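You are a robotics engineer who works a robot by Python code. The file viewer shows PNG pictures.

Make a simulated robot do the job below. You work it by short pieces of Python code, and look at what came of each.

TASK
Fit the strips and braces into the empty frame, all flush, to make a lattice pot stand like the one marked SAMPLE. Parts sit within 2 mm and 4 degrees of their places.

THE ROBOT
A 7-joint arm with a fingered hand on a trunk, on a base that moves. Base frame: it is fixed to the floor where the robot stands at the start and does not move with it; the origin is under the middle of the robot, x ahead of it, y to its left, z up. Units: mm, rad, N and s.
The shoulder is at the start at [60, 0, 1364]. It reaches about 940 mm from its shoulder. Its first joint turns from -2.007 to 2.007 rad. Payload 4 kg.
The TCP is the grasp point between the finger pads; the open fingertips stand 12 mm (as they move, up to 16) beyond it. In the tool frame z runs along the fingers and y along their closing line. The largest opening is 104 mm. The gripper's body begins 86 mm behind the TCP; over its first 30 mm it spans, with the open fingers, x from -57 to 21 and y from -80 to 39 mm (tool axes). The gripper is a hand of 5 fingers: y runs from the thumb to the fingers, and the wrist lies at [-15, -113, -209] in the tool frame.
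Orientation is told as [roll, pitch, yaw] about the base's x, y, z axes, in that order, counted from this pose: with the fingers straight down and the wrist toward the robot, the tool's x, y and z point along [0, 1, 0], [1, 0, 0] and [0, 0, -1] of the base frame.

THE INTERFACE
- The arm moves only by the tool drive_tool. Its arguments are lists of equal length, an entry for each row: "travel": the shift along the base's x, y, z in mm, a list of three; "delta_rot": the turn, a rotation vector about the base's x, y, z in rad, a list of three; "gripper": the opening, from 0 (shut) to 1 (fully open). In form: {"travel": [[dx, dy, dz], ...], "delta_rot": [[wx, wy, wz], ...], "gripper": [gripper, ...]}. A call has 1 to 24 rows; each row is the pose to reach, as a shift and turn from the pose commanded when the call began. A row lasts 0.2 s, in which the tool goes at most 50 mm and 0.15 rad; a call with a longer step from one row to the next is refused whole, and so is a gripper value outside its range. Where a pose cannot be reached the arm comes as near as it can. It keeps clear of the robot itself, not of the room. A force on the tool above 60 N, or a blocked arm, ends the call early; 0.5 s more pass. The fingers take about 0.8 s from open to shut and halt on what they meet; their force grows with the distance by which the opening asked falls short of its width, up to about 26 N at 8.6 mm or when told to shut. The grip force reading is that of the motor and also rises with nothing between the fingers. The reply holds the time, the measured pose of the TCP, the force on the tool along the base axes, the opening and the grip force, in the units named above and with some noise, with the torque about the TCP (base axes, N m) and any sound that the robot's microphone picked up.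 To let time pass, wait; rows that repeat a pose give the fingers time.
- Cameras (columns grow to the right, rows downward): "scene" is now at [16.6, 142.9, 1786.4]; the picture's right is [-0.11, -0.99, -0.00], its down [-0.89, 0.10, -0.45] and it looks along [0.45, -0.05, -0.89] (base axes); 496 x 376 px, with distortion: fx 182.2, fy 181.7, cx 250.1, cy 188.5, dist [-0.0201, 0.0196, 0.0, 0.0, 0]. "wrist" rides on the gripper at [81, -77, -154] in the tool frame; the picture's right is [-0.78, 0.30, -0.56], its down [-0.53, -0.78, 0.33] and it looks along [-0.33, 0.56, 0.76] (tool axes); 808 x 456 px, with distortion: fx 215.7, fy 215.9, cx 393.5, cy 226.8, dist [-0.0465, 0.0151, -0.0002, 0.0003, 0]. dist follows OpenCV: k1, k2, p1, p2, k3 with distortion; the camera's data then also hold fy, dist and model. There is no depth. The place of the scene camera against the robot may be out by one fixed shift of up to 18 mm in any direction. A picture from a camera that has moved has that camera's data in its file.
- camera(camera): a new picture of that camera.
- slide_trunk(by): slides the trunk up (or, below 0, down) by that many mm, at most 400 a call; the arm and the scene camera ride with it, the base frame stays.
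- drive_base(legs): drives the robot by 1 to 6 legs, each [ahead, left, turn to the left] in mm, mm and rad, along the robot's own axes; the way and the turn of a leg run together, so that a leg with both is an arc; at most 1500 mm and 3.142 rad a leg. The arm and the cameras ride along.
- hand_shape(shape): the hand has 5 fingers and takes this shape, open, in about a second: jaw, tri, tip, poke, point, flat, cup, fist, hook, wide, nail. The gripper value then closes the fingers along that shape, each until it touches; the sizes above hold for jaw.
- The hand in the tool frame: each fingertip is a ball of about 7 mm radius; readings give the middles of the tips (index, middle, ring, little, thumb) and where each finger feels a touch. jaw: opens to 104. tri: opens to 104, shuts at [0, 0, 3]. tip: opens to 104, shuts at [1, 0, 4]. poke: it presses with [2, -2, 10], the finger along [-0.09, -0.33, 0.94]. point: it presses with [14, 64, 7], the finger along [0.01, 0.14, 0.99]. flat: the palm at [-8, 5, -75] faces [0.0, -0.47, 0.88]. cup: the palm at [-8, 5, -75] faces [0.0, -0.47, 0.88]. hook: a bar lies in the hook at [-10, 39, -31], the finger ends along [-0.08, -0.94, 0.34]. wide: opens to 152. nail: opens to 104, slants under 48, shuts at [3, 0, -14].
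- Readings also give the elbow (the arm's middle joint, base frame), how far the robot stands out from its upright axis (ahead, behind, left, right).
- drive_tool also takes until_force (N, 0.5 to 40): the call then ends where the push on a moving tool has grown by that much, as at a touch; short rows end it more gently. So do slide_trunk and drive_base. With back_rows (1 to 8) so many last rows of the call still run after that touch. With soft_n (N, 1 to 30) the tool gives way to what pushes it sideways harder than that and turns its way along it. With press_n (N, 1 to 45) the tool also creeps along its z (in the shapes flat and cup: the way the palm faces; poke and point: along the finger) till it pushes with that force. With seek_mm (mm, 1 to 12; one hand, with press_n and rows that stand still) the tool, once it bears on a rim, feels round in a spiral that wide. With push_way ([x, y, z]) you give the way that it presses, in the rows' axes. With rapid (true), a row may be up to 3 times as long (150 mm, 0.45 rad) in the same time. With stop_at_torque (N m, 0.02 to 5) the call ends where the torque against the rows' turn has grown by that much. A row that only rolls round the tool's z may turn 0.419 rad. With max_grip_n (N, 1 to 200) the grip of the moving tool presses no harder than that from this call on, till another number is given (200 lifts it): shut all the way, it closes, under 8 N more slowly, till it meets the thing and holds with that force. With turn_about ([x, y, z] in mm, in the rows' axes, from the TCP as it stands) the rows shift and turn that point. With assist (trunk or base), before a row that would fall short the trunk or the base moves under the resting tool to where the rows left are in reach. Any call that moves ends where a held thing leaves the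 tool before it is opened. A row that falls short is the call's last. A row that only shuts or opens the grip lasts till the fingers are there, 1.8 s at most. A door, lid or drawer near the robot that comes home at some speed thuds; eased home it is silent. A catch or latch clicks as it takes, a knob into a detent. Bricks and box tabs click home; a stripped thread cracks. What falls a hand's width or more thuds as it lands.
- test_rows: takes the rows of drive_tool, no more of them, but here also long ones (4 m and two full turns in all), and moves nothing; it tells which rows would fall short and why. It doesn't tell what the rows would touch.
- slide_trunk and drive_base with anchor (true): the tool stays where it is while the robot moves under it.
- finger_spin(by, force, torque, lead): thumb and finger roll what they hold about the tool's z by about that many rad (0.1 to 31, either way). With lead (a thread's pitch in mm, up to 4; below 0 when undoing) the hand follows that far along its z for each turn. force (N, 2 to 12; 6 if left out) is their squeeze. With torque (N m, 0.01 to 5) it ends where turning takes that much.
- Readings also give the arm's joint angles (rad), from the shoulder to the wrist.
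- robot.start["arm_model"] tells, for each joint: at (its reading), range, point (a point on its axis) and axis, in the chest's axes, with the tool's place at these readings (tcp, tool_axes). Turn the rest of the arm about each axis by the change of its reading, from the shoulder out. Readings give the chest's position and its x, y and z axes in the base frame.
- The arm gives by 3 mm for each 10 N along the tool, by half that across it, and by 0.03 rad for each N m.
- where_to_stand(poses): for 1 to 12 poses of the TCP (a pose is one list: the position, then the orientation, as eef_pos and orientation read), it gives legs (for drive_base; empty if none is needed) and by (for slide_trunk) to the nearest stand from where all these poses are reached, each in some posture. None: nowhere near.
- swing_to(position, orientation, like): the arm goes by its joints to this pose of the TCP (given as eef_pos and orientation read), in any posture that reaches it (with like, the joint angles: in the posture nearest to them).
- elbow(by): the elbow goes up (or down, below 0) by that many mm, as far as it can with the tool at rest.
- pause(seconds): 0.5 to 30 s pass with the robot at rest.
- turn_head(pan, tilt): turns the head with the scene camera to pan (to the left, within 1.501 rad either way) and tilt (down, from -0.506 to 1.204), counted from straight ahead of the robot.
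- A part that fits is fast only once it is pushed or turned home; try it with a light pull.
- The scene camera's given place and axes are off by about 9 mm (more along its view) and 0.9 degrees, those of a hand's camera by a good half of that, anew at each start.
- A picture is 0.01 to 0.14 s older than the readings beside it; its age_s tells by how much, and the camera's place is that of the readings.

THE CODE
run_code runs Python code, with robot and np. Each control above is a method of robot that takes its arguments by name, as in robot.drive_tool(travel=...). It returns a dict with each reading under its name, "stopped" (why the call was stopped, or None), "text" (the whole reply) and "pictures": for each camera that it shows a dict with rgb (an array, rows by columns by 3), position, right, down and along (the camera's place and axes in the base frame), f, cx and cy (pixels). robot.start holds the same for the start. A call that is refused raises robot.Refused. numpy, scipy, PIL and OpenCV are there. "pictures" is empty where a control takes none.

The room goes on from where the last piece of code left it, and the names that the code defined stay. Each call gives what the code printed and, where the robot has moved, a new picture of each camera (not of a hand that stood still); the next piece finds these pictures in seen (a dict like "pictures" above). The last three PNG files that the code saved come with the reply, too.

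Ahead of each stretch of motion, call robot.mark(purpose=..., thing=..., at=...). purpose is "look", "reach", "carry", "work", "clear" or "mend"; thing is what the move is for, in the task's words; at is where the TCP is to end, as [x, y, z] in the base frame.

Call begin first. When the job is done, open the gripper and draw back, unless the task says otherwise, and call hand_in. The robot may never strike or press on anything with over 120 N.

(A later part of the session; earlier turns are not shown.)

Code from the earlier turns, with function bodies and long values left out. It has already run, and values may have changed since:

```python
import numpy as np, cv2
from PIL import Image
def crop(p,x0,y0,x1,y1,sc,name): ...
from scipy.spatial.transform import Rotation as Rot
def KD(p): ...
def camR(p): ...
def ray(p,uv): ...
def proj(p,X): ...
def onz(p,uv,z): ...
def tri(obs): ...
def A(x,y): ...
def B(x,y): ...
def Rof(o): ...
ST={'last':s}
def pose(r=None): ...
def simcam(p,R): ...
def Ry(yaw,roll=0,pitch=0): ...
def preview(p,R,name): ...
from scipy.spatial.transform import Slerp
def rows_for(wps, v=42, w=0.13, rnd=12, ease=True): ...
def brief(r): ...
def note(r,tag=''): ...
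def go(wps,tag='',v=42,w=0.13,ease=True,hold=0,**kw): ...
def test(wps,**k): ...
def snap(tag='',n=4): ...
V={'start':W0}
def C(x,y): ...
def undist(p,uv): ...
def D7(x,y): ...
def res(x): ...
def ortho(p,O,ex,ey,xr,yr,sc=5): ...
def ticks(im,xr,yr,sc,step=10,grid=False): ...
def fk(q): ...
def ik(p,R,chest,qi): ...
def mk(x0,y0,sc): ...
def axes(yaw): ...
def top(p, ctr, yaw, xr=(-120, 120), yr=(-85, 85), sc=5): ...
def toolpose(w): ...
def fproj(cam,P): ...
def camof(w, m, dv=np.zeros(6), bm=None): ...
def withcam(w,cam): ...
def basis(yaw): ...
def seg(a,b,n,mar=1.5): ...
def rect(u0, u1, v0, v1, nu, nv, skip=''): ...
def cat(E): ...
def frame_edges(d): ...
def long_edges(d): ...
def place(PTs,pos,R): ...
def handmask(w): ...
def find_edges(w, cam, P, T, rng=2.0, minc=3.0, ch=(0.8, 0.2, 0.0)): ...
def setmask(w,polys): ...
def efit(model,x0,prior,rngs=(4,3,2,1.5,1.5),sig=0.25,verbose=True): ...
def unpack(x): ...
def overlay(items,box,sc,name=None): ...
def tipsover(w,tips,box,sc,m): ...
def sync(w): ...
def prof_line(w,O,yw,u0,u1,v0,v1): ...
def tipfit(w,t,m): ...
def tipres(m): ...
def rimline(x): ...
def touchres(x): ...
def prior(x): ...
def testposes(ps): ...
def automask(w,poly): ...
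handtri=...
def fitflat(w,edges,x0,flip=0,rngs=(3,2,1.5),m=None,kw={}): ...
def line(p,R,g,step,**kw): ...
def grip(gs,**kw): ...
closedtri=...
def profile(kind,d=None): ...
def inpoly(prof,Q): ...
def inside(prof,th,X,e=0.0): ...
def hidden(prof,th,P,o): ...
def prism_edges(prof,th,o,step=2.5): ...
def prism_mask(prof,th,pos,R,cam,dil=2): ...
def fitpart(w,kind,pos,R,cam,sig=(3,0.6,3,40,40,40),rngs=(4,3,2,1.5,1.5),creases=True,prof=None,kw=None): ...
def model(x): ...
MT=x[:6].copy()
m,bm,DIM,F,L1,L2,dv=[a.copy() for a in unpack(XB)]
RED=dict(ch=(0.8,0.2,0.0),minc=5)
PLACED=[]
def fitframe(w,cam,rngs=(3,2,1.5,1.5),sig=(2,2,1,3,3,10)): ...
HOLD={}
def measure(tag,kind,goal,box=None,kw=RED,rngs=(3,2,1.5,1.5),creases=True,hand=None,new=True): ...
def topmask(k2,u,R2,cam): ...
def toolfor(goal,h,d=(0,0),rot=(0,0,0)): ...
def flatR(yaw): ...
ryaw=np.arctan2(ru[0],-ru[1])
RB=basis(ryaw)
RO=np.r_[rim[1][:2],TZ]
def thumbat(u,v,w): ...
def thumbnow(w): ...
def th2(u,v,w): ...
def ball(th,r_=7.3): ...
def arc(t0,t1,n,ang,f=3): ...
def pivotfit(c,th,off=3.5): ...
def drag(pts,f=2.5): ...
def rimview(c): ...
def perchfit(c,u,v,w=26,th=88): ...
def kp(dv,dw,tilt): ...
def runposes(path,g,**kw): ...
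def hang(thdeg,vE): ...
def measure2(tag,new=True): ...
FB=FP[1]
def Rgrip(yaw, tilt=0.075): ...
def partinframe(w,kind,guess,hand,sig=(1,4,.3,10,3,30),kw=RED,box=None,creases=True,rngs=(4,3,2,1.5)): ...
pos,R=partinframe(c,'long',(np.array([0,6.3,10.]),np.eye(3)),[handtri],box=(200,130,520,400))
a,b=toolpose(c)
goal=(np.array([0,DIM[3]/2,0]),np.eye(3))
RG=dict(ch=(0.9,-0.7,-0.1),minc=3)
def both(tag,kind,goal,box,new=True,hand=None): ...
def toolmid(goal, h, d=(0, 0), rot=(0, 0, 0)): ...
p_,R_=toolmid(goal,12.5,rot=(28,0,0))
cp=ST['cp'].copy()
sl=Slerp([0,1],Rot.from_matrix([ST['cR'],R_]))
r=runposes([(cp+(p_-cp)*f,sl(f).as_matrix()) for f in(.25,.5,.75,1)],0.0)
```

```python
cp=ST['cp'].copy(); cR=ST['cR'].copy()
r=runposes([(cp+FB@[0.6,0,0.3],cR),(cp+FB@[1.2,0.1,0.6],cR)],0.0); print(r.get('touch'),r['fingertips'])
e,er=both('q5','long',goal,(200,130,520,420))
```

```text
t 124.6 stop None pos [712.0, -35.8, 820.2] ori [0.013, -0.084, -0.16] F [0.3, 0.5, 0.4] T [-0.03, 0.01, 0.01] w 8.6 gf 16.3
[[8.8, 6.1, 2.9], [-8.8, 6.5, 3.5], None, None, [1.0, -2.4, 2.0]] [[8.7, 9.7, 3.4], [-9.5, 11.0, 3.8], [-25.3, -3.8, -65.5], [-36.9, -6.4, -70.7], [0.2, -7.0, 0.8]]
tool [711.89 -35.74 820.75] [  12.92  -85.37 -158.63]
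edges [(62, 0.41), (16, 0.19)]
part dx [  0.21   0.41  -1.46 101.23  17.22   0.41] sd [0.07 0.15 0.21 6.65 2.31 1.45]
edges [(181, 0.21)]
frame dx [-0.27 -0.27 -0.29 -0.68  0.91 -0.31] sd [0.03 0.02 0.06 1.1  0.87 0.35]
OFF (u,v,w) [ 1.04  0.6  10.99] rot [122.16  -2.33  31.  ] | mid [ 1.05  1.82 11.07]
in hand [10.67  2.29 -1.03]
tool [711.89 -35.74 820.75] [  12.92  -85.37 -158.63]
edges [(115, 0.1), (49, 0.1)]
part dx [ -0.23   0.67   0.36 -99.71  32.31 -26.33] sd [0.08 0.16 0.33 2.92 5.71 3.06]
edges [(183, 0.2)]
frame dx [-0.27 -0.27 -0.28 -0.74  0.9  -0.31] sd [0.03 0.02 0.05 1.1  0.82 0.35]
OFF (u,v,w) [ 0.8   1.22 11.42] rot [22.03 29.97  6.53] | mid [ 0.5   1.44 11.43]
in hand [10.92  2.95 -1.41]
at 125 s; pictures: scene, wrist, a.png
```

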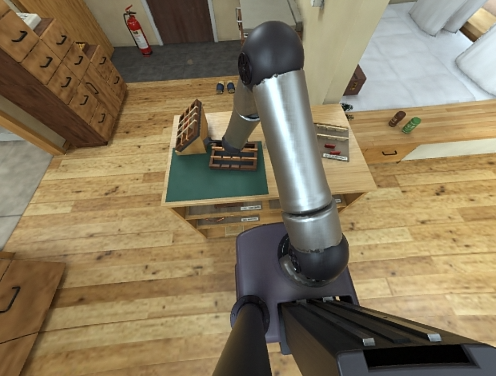

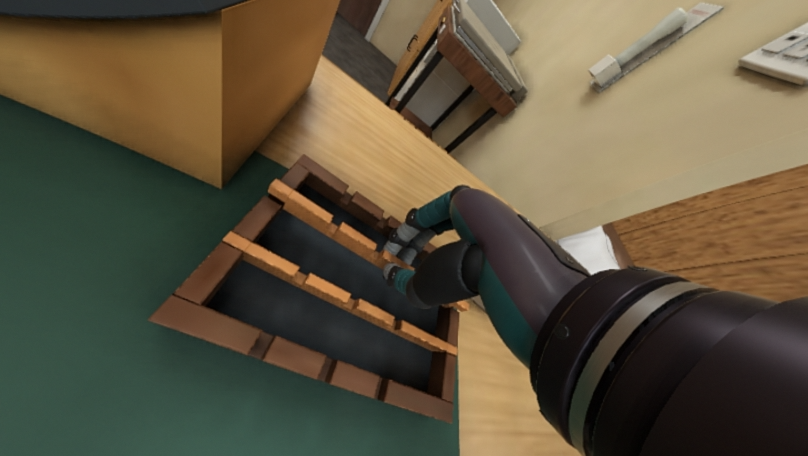

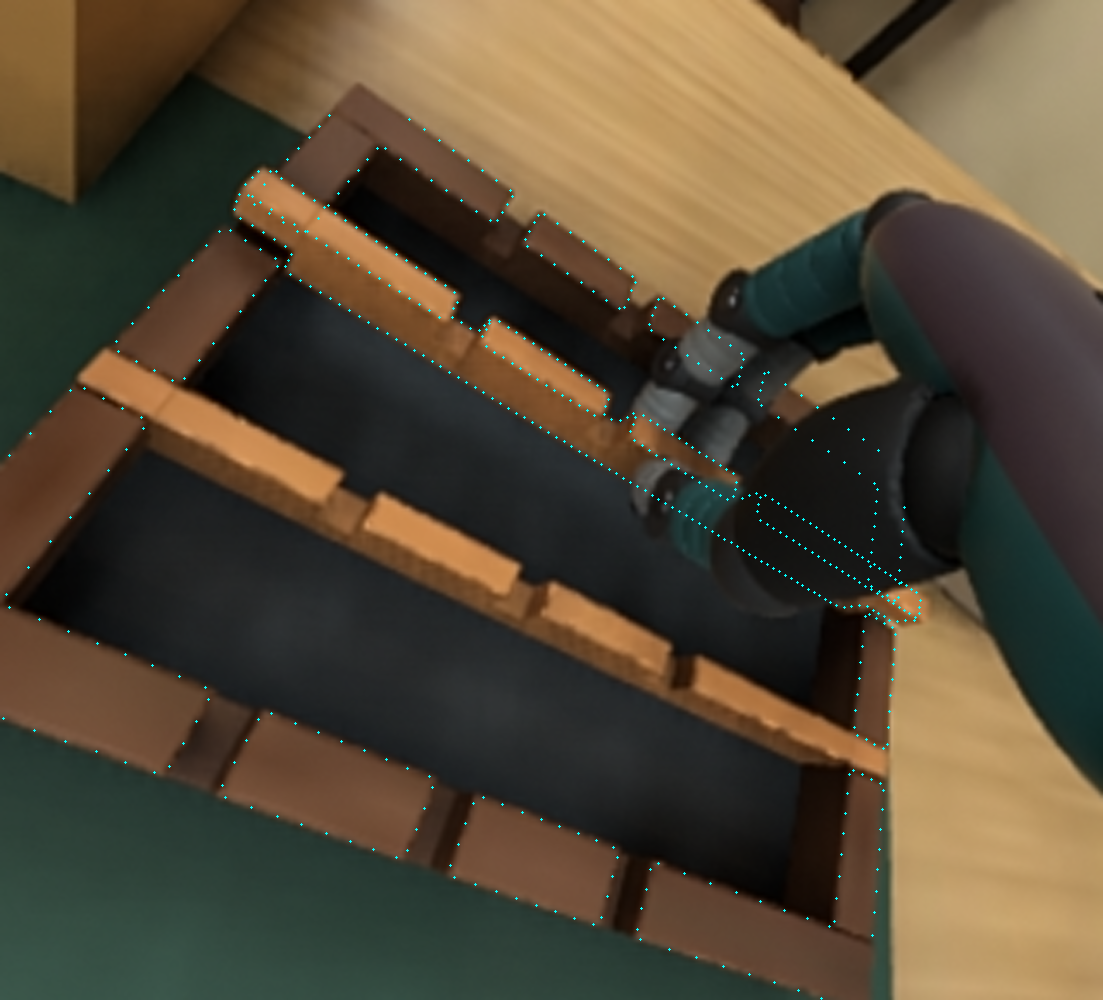

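```python
import io,contextlib
def score(items):
    sc=0
    for w,cam,P,T,kw in items:
        q,n,ok,amp=find_edges(w,cam,P,T,1.5,**kw); e=((fproj(cam,P)-q)*n).sum(1)
        sc+=np.sum(ok*np.exp(-(e/0.6)**2))
    return sc
CH1={'long':RG,'short':dict(ch=(0.1,0.5,0.4),minc=5)}; CH2={'long':RED,'short':dict(ch=(0.3,0.59,0.11),minc=5)}
def meas(tag,kind,goal,box=None,new=True,hand=None,multi=True):
    w=snap(tag) if new else V[tag]; sync(w); cam=camof(w,MT); a,b=toolpose(w); setmask(w,hand or closedtri); best=None
    starts=[(0,0,0),(0,0,25),(0,0,-25),(0,25,0),(0,-25,0)] if multi else [(0,0,0)]
    for st in starts:
        with contextlib.redirect_stdout(io.StringIO()):
            pos,R,it=fitpart(w,kind,a+b@HOLD['p'],b@HOLD['R']@Rot.from_rotvec(np.array(st)/1000).as_matrix(),cam,sig=(2,2,2,40,30,30),rngs=(4,3,2,1.5),kw=CH1[kind])
        sc=score(it)
        if best is None or sc>best[0]: best=(sc,pos,R)
    pos,R=best[1:]
    with contextlib.redirect_stdout(io.StringIO()):
        pos,R,it1=fitpart(w,kind,pos,R,cam,sig=(.5,.5,.5,30,3,3),rngs=(1.5,1.2),kw=CH2[kind])
    HOLD['p'],HOLD['R']=b.T@(pos-a),b.T@R
    w['mask']=w['mask']|prism_mask(*profile(kind),pos,R,cam,2)
    for k2,u,R2 in PLACED: w['mask']|=topmask(k2,u,R2,cam)
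    fp,fR,it2=fitframe(w,cam)
    gp,gR=goal; e=fR.T@(pos-fp)-gp; er=1000*Rot.from_matrix(fR.T@R@gR.T).as_rotvec()
    L=profile(kind)[0][:,0].max()-7
    ends=[fR.T@(pos+R@[sg*L,0,-10]-fp)-(gp+gR@[sg*L,0,-10]) for sg in(-1,1)]
    print('score %.0f'%best[0],'OFF',e,'rot',er,'| tenons',ends[0],ends[1],'| in hand',HOLD['p'])
    HOLD['f']=(fp,fR); HOLD['e']=(e,er)
    if box: overlay(it1+it2,box,min(1300/(box[2]-box[0]),1000/(box[3]-box[1])),'a.png')
    return e,er
HOLD['p']=np.array([10.7,2.15,-2.8]); HOLD['R']=(Rgrip(0).T@basis(0))@Rot.from_rotvec([0.021,-0.0086,0]).as_matrix()
e,er=meas('q5','long',goal,(250,165,490,335),new=False)
```

```text
tool [711.89 -35.74 820.75] [  12.92  -85.37 -158.63]
edges [(182, 0.2)]
frame dx [-0.28 -0.27 -0.28 -0.77  0.85 -0.34] sd [0.03 0.02 0.05 1.09 0.82 0.35]
score 158 OFF [ 0.58  0.47 12.6 ] rot [22.38  9.86 -5.85] | tenons [ 0.49  1.27 13.6 ] [ 0.48  0.12 11.6 ] | in hand [11.16  2.3  -2.65]
at 125 s; pictures: a.png
```

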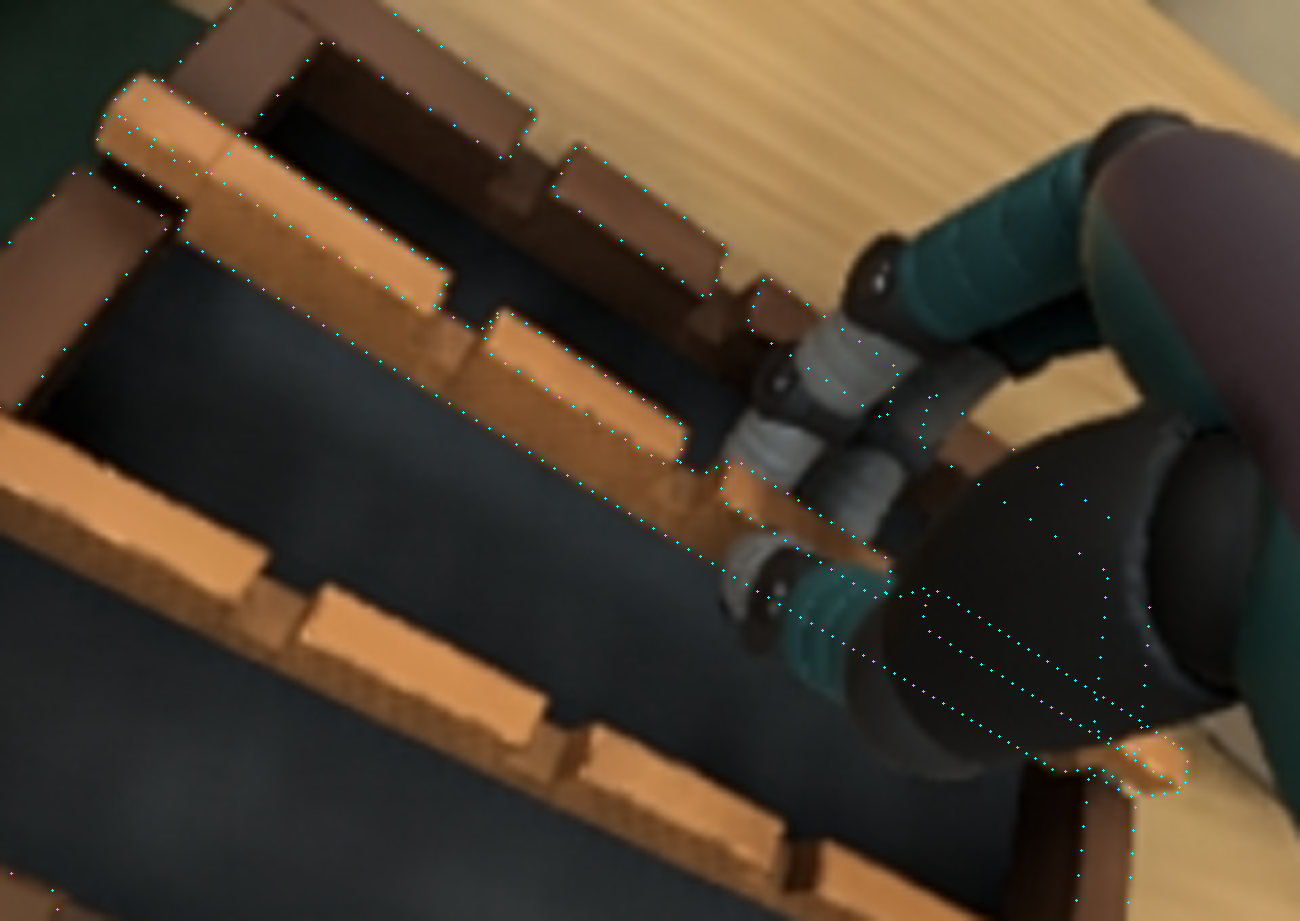

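```python
p_,R_=toolmid(goal,2,d=(0.1,0.1),rot=(25,3,0))
r=line(p_,R_,0,1.0,first=1,until_force=4)
e,er=meas('q6','long',goal,(200,130,520,420))
```

```text
t 127.4 stop stopped in row 11: the force on the tool changed by as much as was asked; the commanded pose now lies on the row's line, as far along as the tool got pos [711.2, -36.5, 814.1] ori [0.002, -0.084, -0.151] F [0.7, 0.2, 1.3] T [-0.03, 0.0, 0.07] w 8.6 gf 15.8
tool [711.55 -35.35 814.38] [   3.12  -82.45 -149.19]
edges [(181, 0.27)]
frame dx [-1.02  0.31 -0.14 -2.62  1.79 -0.11] sd [0.03 0.02 0.06 1.06 0.85 0.34]
score 144 OFF [ 0.78 -0.41  5.44] rot [ 28.93 -50.25   1.8 ] | tenons [ 1.41 -0.23  0.41] [ 1.16 -0.01 10.5 ] | in hand [11.32  2.46 -2.06]
at 127 s; pictures: scene, wrist, a.png
```

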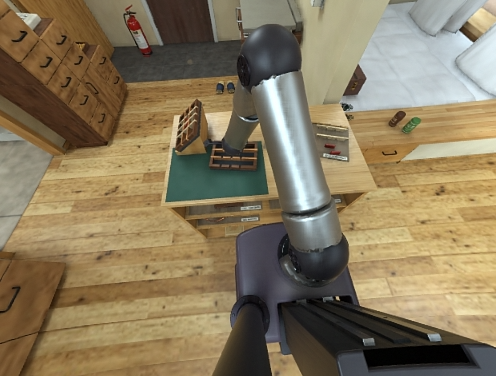

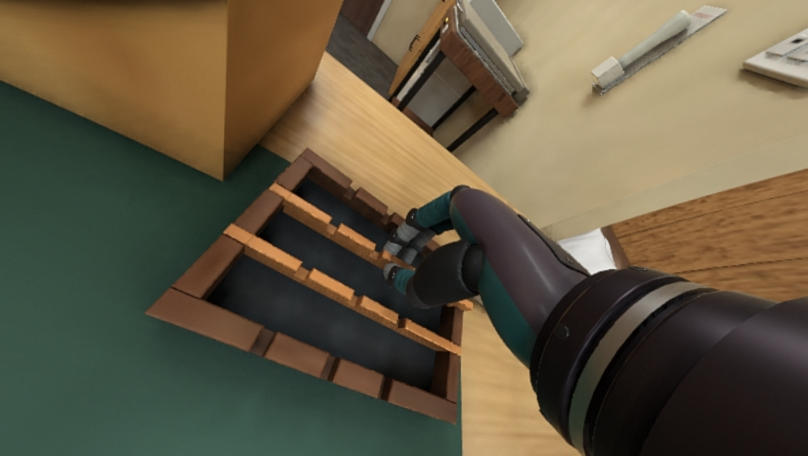

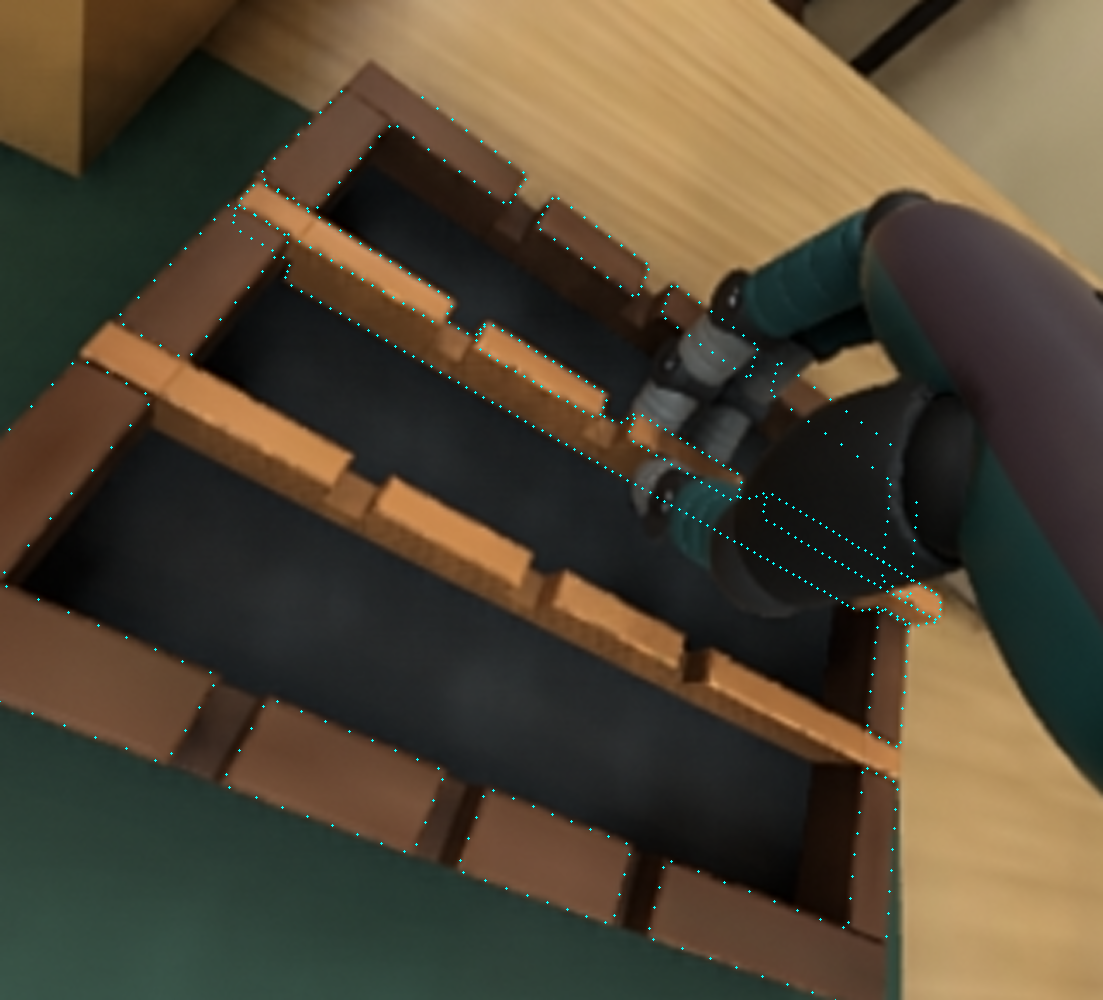

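```python
w=V['q6']; cc=withcam(w,camof(w,MT)); fp,fR=HOLD['f']
im=ortho(cc,fp,fR[:,0],-fR[:,1],(75,135),(-45,30),13); Image.fromarray(ticks(im,(75,135),(-45,30),13,5)).save('b.png')
crop(w,440,290,485,325,22,'c.png'); print(fR.T@(cc['position']-fp))
print(r['text'])
```

```text
[-70.83 -76.06 152.91]
time_s: 127.4
eef_pos: [711.2, -36.5, 814.1]
orientation: [0.002, -0.084, -0.151]
wrist_force: [0.7, 0.2, 1.3]
ft_torque: [-0.03, 0.0, 0.07]
gripper_width: 8.6
grip_force: 15.8
shape: tri
fingertips: [[9.1, 10.7, 4.2], [-9.5, 11.0, 3.8], [-25.3, -3.8, -65.5], [-36.9, -6.4, -70.7], [0.2, -7.0, 0.8]]
touch: [[8.8, 6.3, 3.4], [-8.9, 6.0, 2.7], -, -, [1.8, -1.6, 2.1]]
joint angles: [-0.297, 0.885, 0.14, 1.841, 1.049, -0.499, -0.646]
elbow: [457.4, -118.6, 1332.2]
joints allow a turn about the tool's z of: [5.585, -4.014]
trunk travel left (down, up): [-691.0, 299.0]
robot x, y, heading: [137.2, -197.9, 0.001]
stands out: [619.0, 276.0, 276.0, 276.0]
chest position: [140.9, -195.8, 1110.6]
chest axes: [[1.0, -0.0033, -0.0016], [0.0033, 1.0, -0.0012], [0.0016, 0.0012, 1.0]]
head pan, tilt: [-0.112, 1.105]
stopped in row 11: the force on the tool changed by as much as was asked; the commanded pose now lies on the row's line, as far along as the tool got
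at 127 s; pictures: b.png, c.png
```

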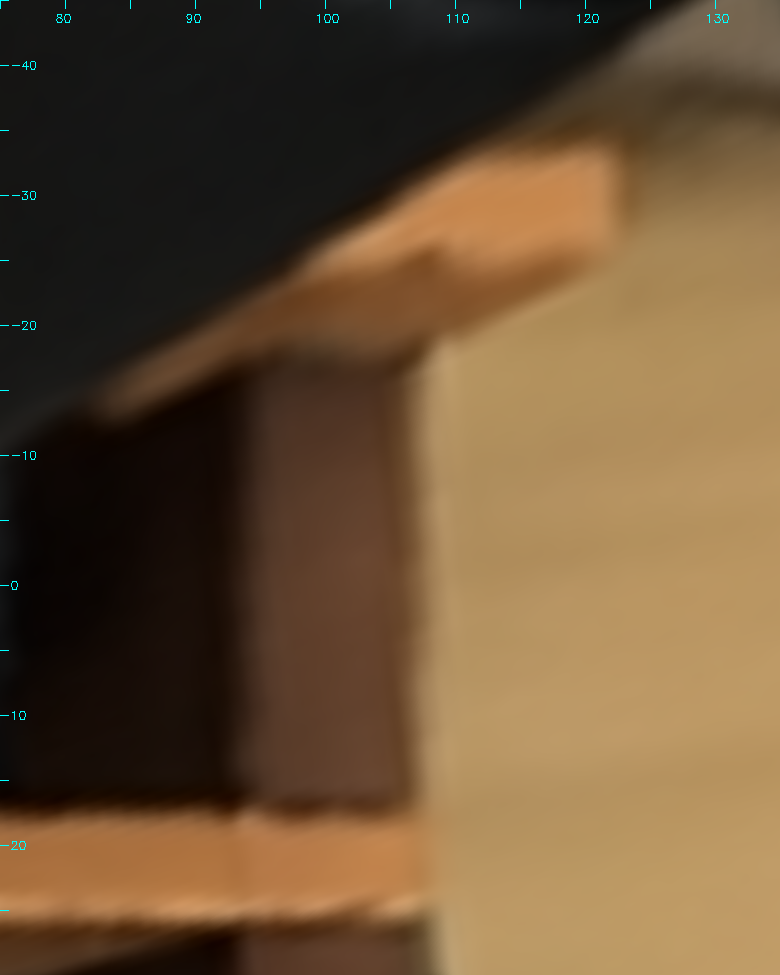

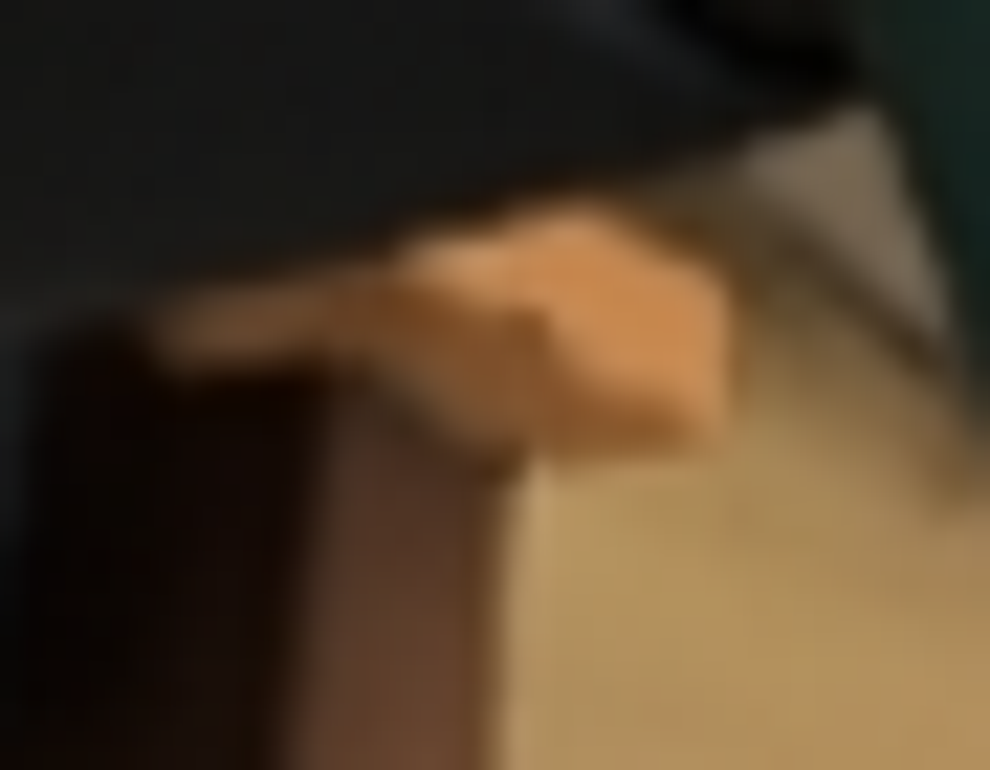

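```python
robot.mark(purpose="work",thing="far long strip (press home)",at=(ST['cp']-[0,0,5]).tolist())
cp=ST['cp'].copy(); cR=ST['cR'].copy()
r=runposes([(cp+FB@d,cR) for d in([-0.4,0.2,-0.5],[-0.8,0.5,-1.0],[-0.9,0.8,-1.6],[-0.9,0.8,-2.2])],0.0)
e,er=meas('q7','long',goal,(200,130,520,420))
```

```text
t 128.2 stop None pos [711.8, -35.7, 814.3] ori [0.002, -0.084, -0.151] F [-1.5, 0.1, 3.5] T [0.01, 0.03, 0.04] w 9.7 gf 16.3
tool [711.57 -34.74 813.7 ] [   2.72  -83.51 -150.55]
edges [(177, 0.28)]
frame dx [-0.53  0.   -0.49 -0.05 -0.27 -1.42] sd [0.03 0.02 0.06 1.08 0.89 0.36]
score 147 OFF [0.36 0.23 5.25] rot [ 14.03 -54.81  -3.74] | tenons [ 1.06  0.78 -0.23] [ 0.76 -0.04 10.77] | in hand [10.63  2.85 -2.22]
at 128 s; pictures: scene, wrist, a.png
```

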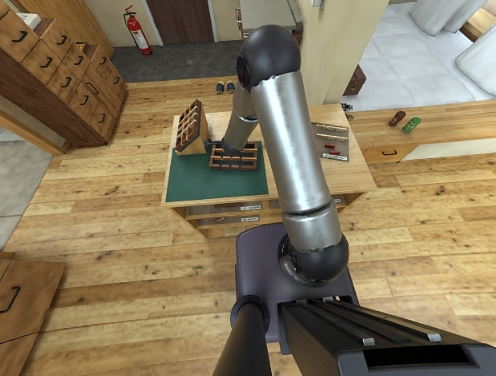

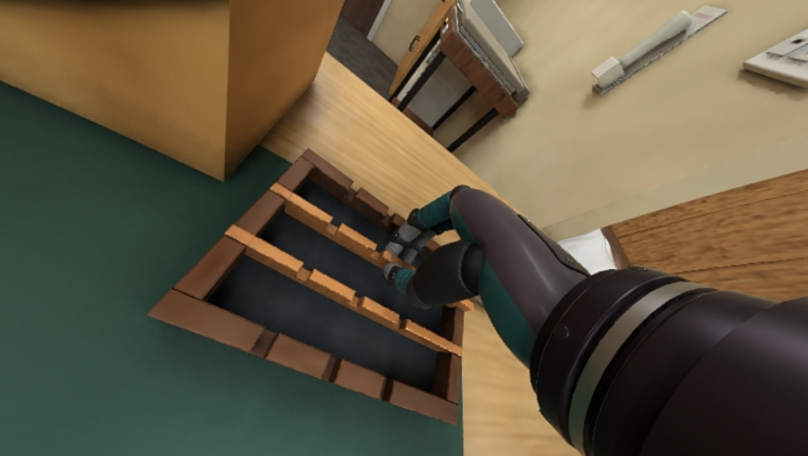

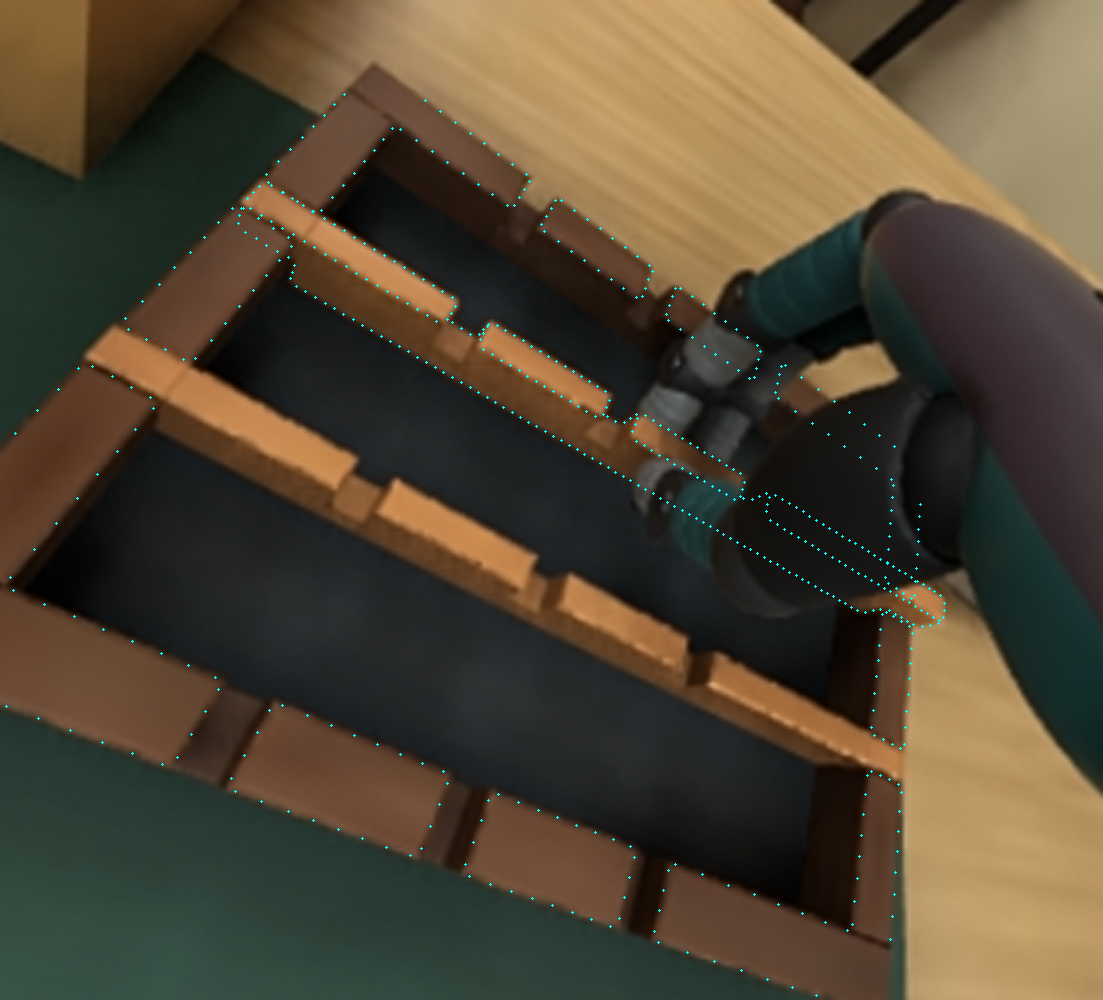

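```python
cp=ST['cp'].copy(); cR=ST['cR'].copy()
r=runposes([(cp+FB@d,cR) for d in([-0.5,-0.3,0.5],[-1.1,-0.5,0.7],[-1.7,-0.6,0.5],[-2.0,-0.6,-0.5],[-1.8,-0.6,-1.5],[-1.6,-0.6,-2.5])],0.0)
e,er=meas('q8','long',goal,(200,130,520,420))
```

```text
t 129.7 stop None pos [710.6, -33.1, 809.8] ori [0.002, -0.084, -0.153] F [-1.3, -1.8, 1.5] T [0.02, 0.0, 0.01] w 9.1 gf 15.4
tool [710.9  -33.72 810.4 ] [   1.    -84.13 -150.61]
edges [(173, 0.3)]
frame dx [-0.21 -0.81  0.04  0.95  0.02 -0.79] sd [0.03 0.02 0.06 1.18 0.89 0.36]
score 139 OFF [-0.39 -0.03  2.28] rot [15.92 11.7  -0.21] | tenons [-0.5   0.15  3.46] [-0.51  0.12  1.11] | in hand [10.16  2.67 -3.15]
at 130 s; pictures: scene, wrist, a.png
```

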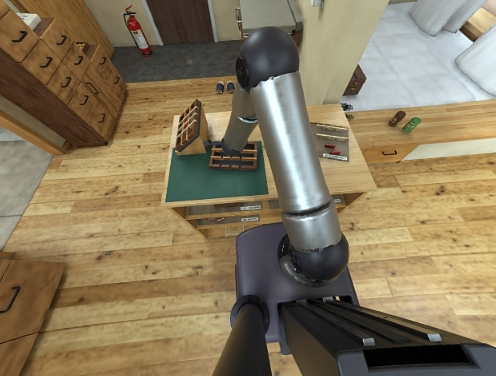

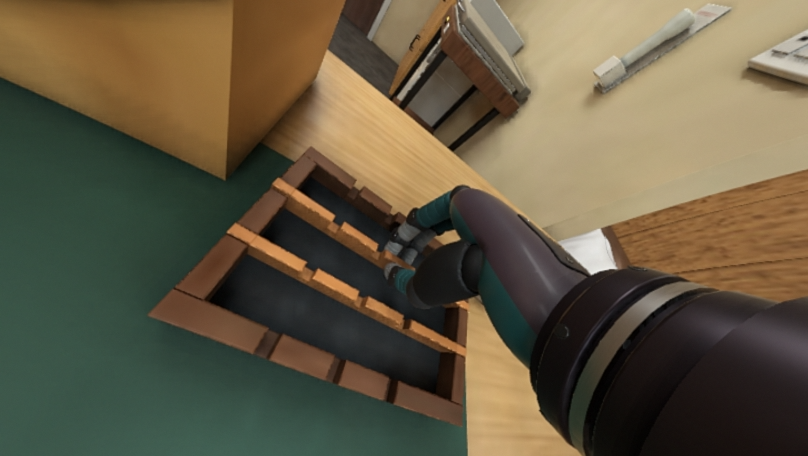

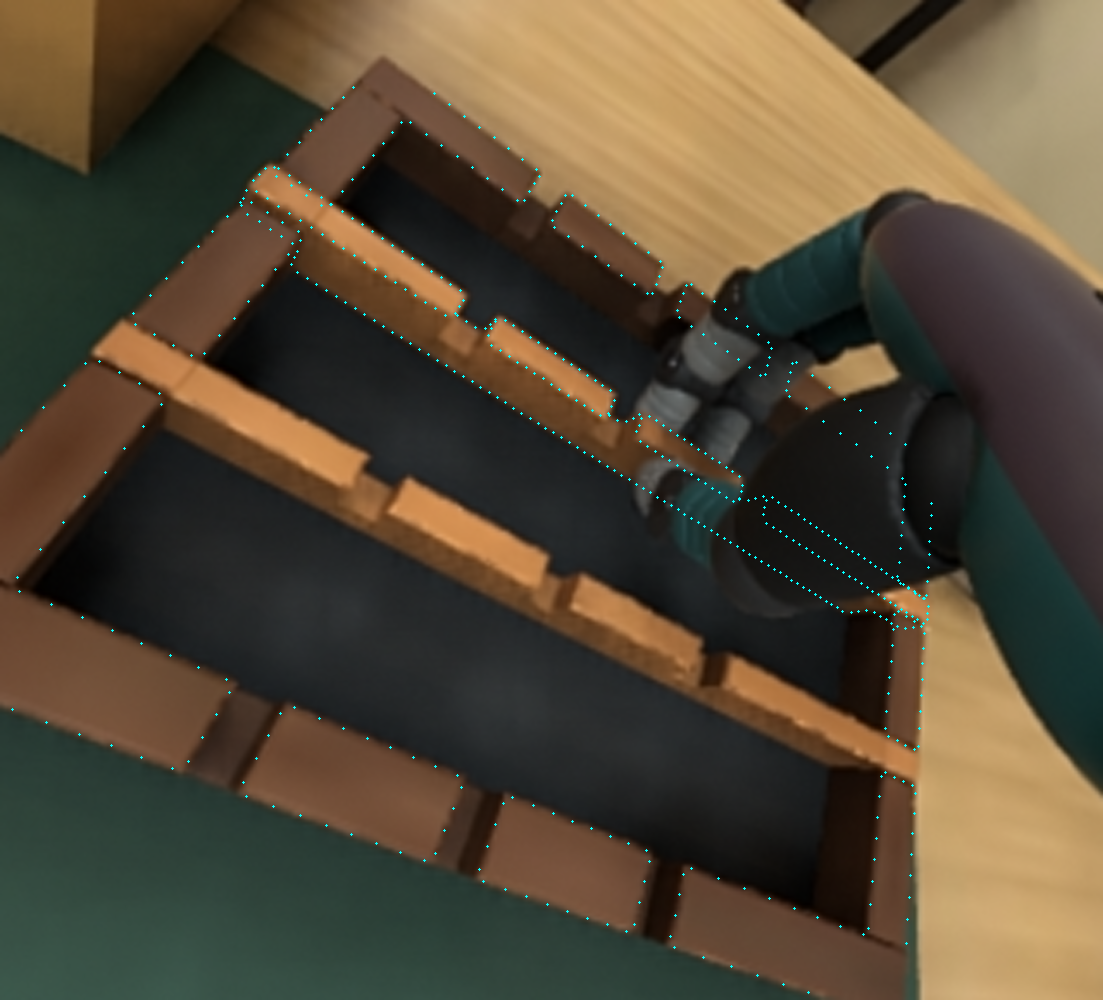

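```python
r=line(ST['cp']+FB@[0.7,-0.4,-5.5],ST['cR'],0,1.0,first=1,until_force=12)
e,er=meas('q9','long',goal,(200,130,520,420))
```

```text
t 131.2 stop None pos [710.5, -33.2, 807.6] ori [0.003, -0.086, -0.149] F [-2.1, -2.0, 9.2] T [0.01, -0.02, 0.06] w 9.5 gf 15.6
tool [711.81 -33.96 807.3 ] [   2.36  -87.63 -148.94]
edges [(170, 0.3)]
frame dx [-0.04  0.14 -0.85  0.69 -0.54 -0.35] sd [0.03 0.02 0.06 1.15 0.96 0.36]
score 139 OFF [-0.67 -0.11  0.8 ] rot [24.98 -0.68 -0.65] | tenons [-0.66  0.21  0.73] [-0.66  0.08  0.87] | in hand [10.38  2.7  -3.83]
at 131 s; pictures: scene, wrist, a.png
```

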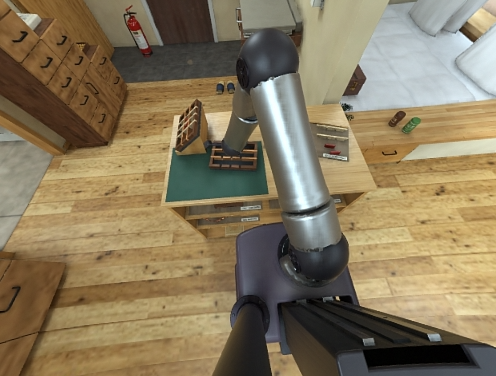

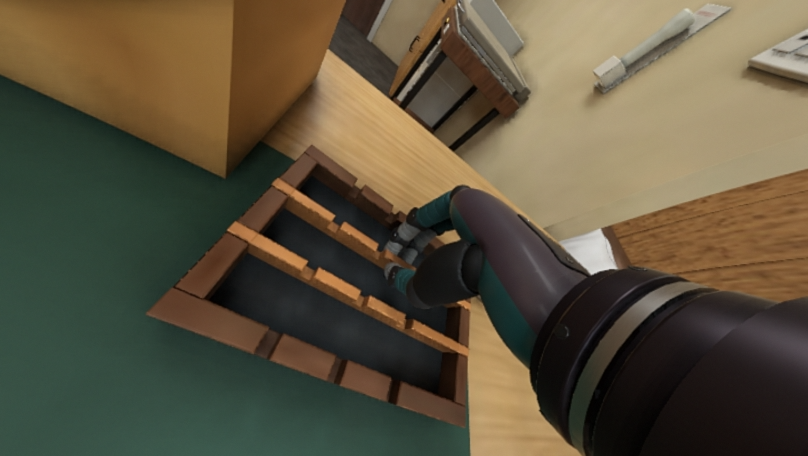

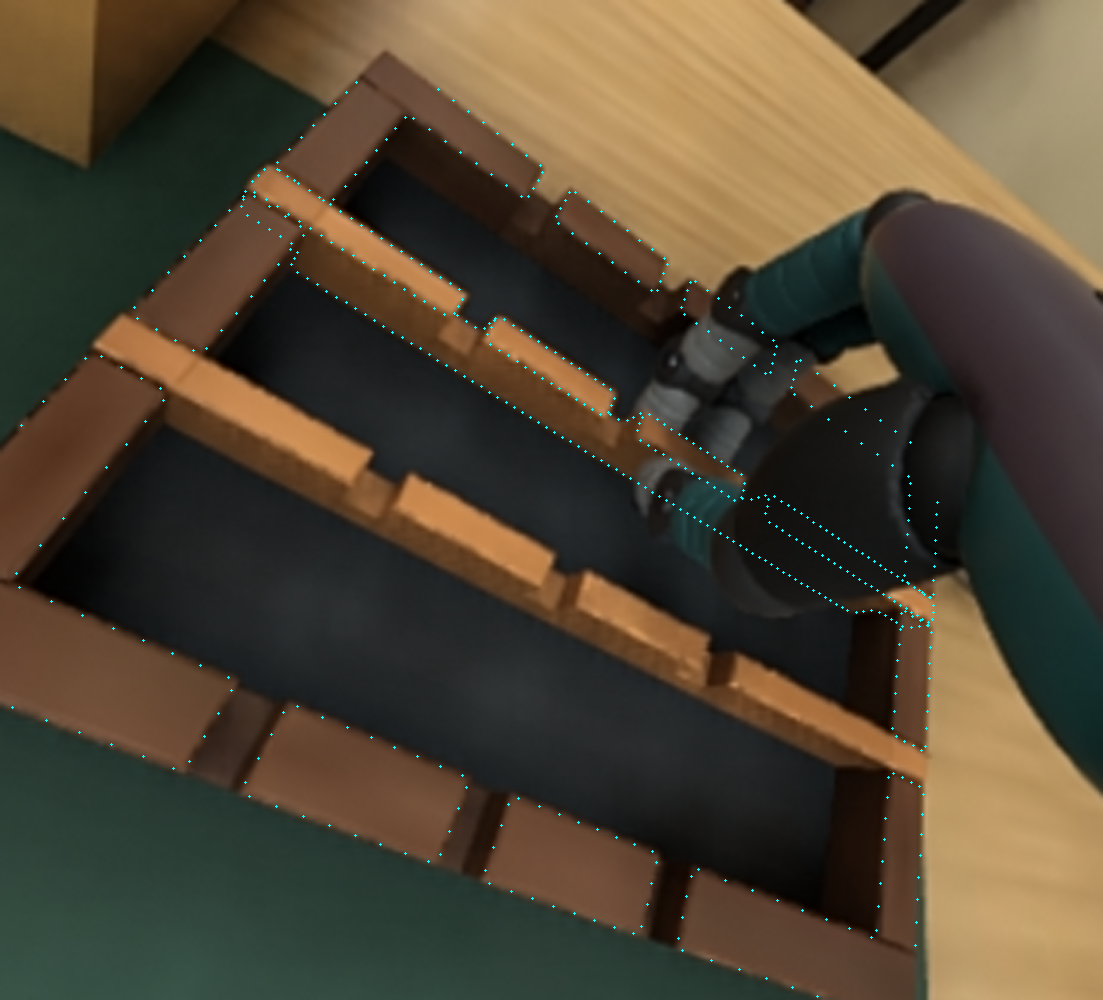

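```python
def topfit(w,items_spec,hand,box=None,extra=None):
    # top faces of parts that sit in the frame, against the frame in the same picture
    cam=camof(w,MT); setmask(w,hand)
    if extra is not None: w['mask']|=extra
    m0=w['mask'].copy()
    for k2,u,R2 in items_spec: w['mask']|=topmask(k2,u,R2,cam)
    fp,fR,its=fitframe(w,cam); w['mask']=m0; out=[]
    for k2,u,R2 in items_spec:
        ed=long_edges(DIM) if k2=='long' else cat(rect(-DIM[1]/2,DIM[1]/2,-DIM[6]/2,DIM[6]/2,40,4))
        def ps(x): return fp+fR@(u+R2@x[:3]),fR@R2@Rot.from_rotvec([0,x[3]/1000,x[4]/1000]).as_matrix()
        mod=lambda x:[(w,cam,*place(ed,*ps(x)),CH2[k2])]
        x,sd,_=efit(mod,np.zeros(5),lambda x:x/[2,.4,2,10,4],rngs=(2,1.5,1.2),verbose=False); its+=mod(x); out.append(x)
        print(k2,u[:2],'along, across, up, pitch, yaw',x,'+-',sd)
    if box: overlay(its,box,min(1300/(box[2]-box[0]),1000/(box[3]-box[1])),'a.png')
    return out
PLACED.append(('long',goal[0].copy(),np.eye(3)))
_=topfit(V['q9'],PLACED,closedtri)
cp=ST['cp'].copy(); cR=ST['cR'].copy()
r=runposes([(cp+FB@d,cR) for d in([0.4,-0.5,1.2],[0.9,-0.8,2.2],[1.5,-0.8,2.3])],0.0)
c=snap('q10'); sync(c); _=topfit(c,PLACED,closedtri,(170,130,500,430))
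```

```text
edges [(172, 0.3)]
frame dx [-0.04  0.14 -0.87  0.38 -0.16 -0.28] sd [0.03 0.02 0.06 1.13 0.94 0.36]
long [  0.   -21.94] along, across, up, pitch, yaw [-0.58  0.14  0.66  1.2   0.68] +- [0.06 0.06 0.14 2.64 1.03]
long [ 0.   21.94] along, across, up, pitch, yaw [-0.74 -0.15  0.95 -0.2  -0.28] +- [0.07 0.12 0.16 1.88 1.42]
t 132.1 stop None pos [710.4, -33.5, 808.0] ori [0.003, -0.085, -0.149] F [-0.6, 0.0, 4.8] T [0.0, -0.02, 0.04] w 9.5 gf 16.2
tool [711.77 -34.31 807.64] [   2.46  -85.9  -147.72]
edges [(172, 0.21)]
frame dx [-0.07  0.17 -0.73 -1.55  0.93 -0.15] sd [0.03 0.02 0.06 1.04 0.88 0.33]
long [  0.   -21.94] along, across, up, pitch, yaw [-0.5   0.26  0.26  2.07  1.32] +- [0.06 0.06 0.14 2.66 1.05]
long [ 0.   21.94] along, across, up, pitch, yaw [-0.56  0.08  0.58  4.12  3.78] +- [0.06 0.13 0.17 1.9  1.43]
at 132 s; pictures: scene, wrist, a.png
```

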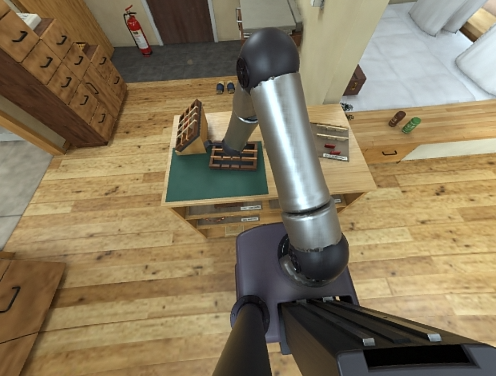

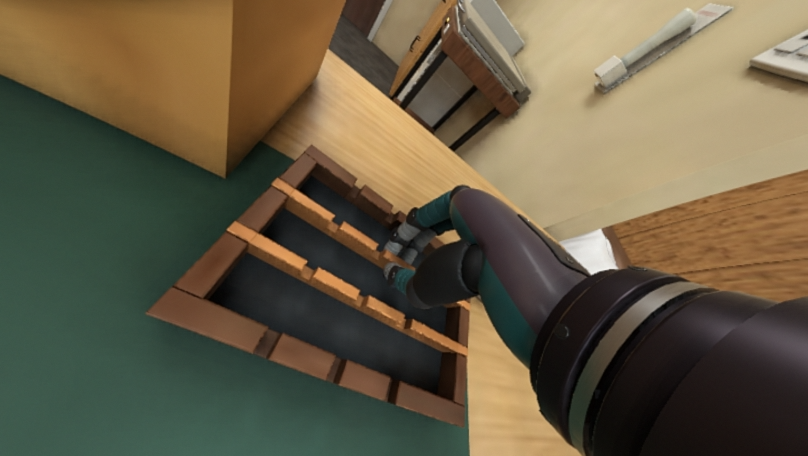

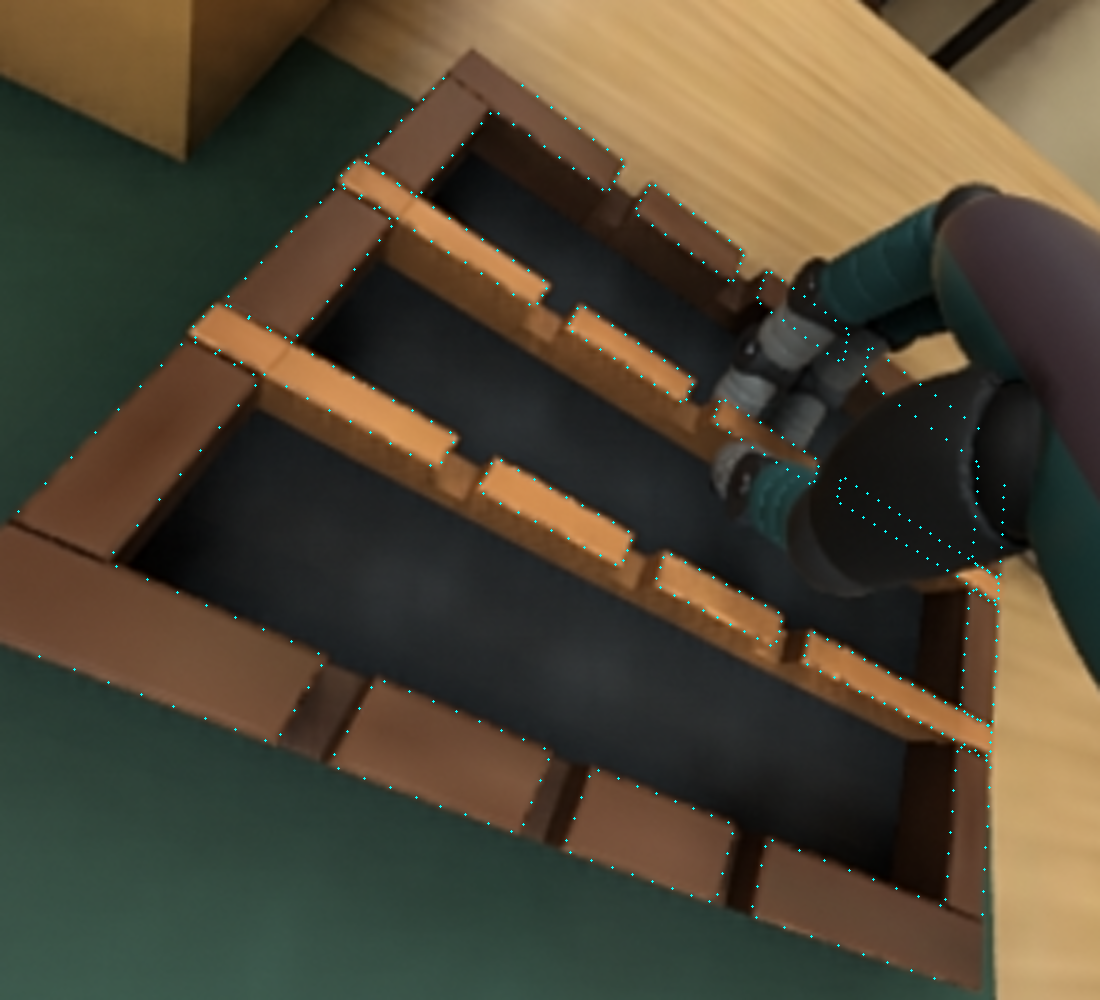

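```python
PALE=CH2['short']
def release(g=0.2,up=40):
    dz=[1.5,2.5,2.5,6,11,18,28,up]; gs=[0.05,0.14,g,g,g,g,g,g]
    return runposes([(ST['cp']+[0,0,z],ST['cR']) for z in dz],gs)
robot.mark(purpose="clear",thing="far long strip",at=(ST['cp']+[0,0,40]).tolist())
r=release(); c=snap('relL2'); sync(c)
def fitstand(w,guess,yaw,hand,box=None,rngs=(6,4,3,2,1.5),name='a.png'):
    setmask(w,hand); cam=camof(w,MT)
    pos,R,it=fitpart(w,'short',guess,basis(yaw),cam,sig=(8,8,0.8,8,3,80),rngs=rngs,kw=PALE)
    if box: overlay(it,box,min(1300/(box[2]-box[0]),1000/(box[3]-box[1])),name)
    y=np.arctan2(R[0,0],-R[1,0]); print(pos,y); return pos,y
S1=fitstand(V['preL1'],RO+RB@[9,-172,20],ryaw+0.03,[handtri],(260,265,440,370))
S2=fitstand(V['preL2'],RO+RB@[222,-87,20],ryaw+0.02,[handtri],(420,310,530,425),name='b.png')
S3=fitstand(V['preL2'],RO+RB@[217,-25,20],ryaw,[handtri])
```

```text
t 134.6 stop None pos [708.8, -33.7, 845.4] ori [0.004, -0.084, -0.15] F [-0.1, -0.2, -0.1] T [-0.05, 0.01, -0.02] w 19.6 gf 0.1
tool [710.34 -33.49 845.97] [   2.3   -84.94 -148.66]
edges [(129, 0.11), (60, 0.3)]
part dx [  0.44  -2.18   1.7    2.31  -1.71 -30.46] sd [0.08 0.05 0.29 2.19 2.73 0.62]
[ 727.43 -278.58  808.85] -0.3019022221818196
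edges [(138, 0.19), (63, 0.2)]
part dx [ 1.03 -0.48 -0.01 -6.4   0.26  8.71] sd [0.74 0.03 0.58 2.73 2.19 0.53]
[ 746.83 -508.23  807.14] -0.27273472929054887
edges [(120, 0.1), (63, 0.19)]
part dx [ 3.48  0.03 -0.87  3.5   1.92 -1.85] sd [0.69 0.2  0.57 3.73 2.22 1.06]
[ 807.26 -524.34  806.28] -0.30328644345619427
at 135 s; pictures: scene, wrist, a.png, b.png
```

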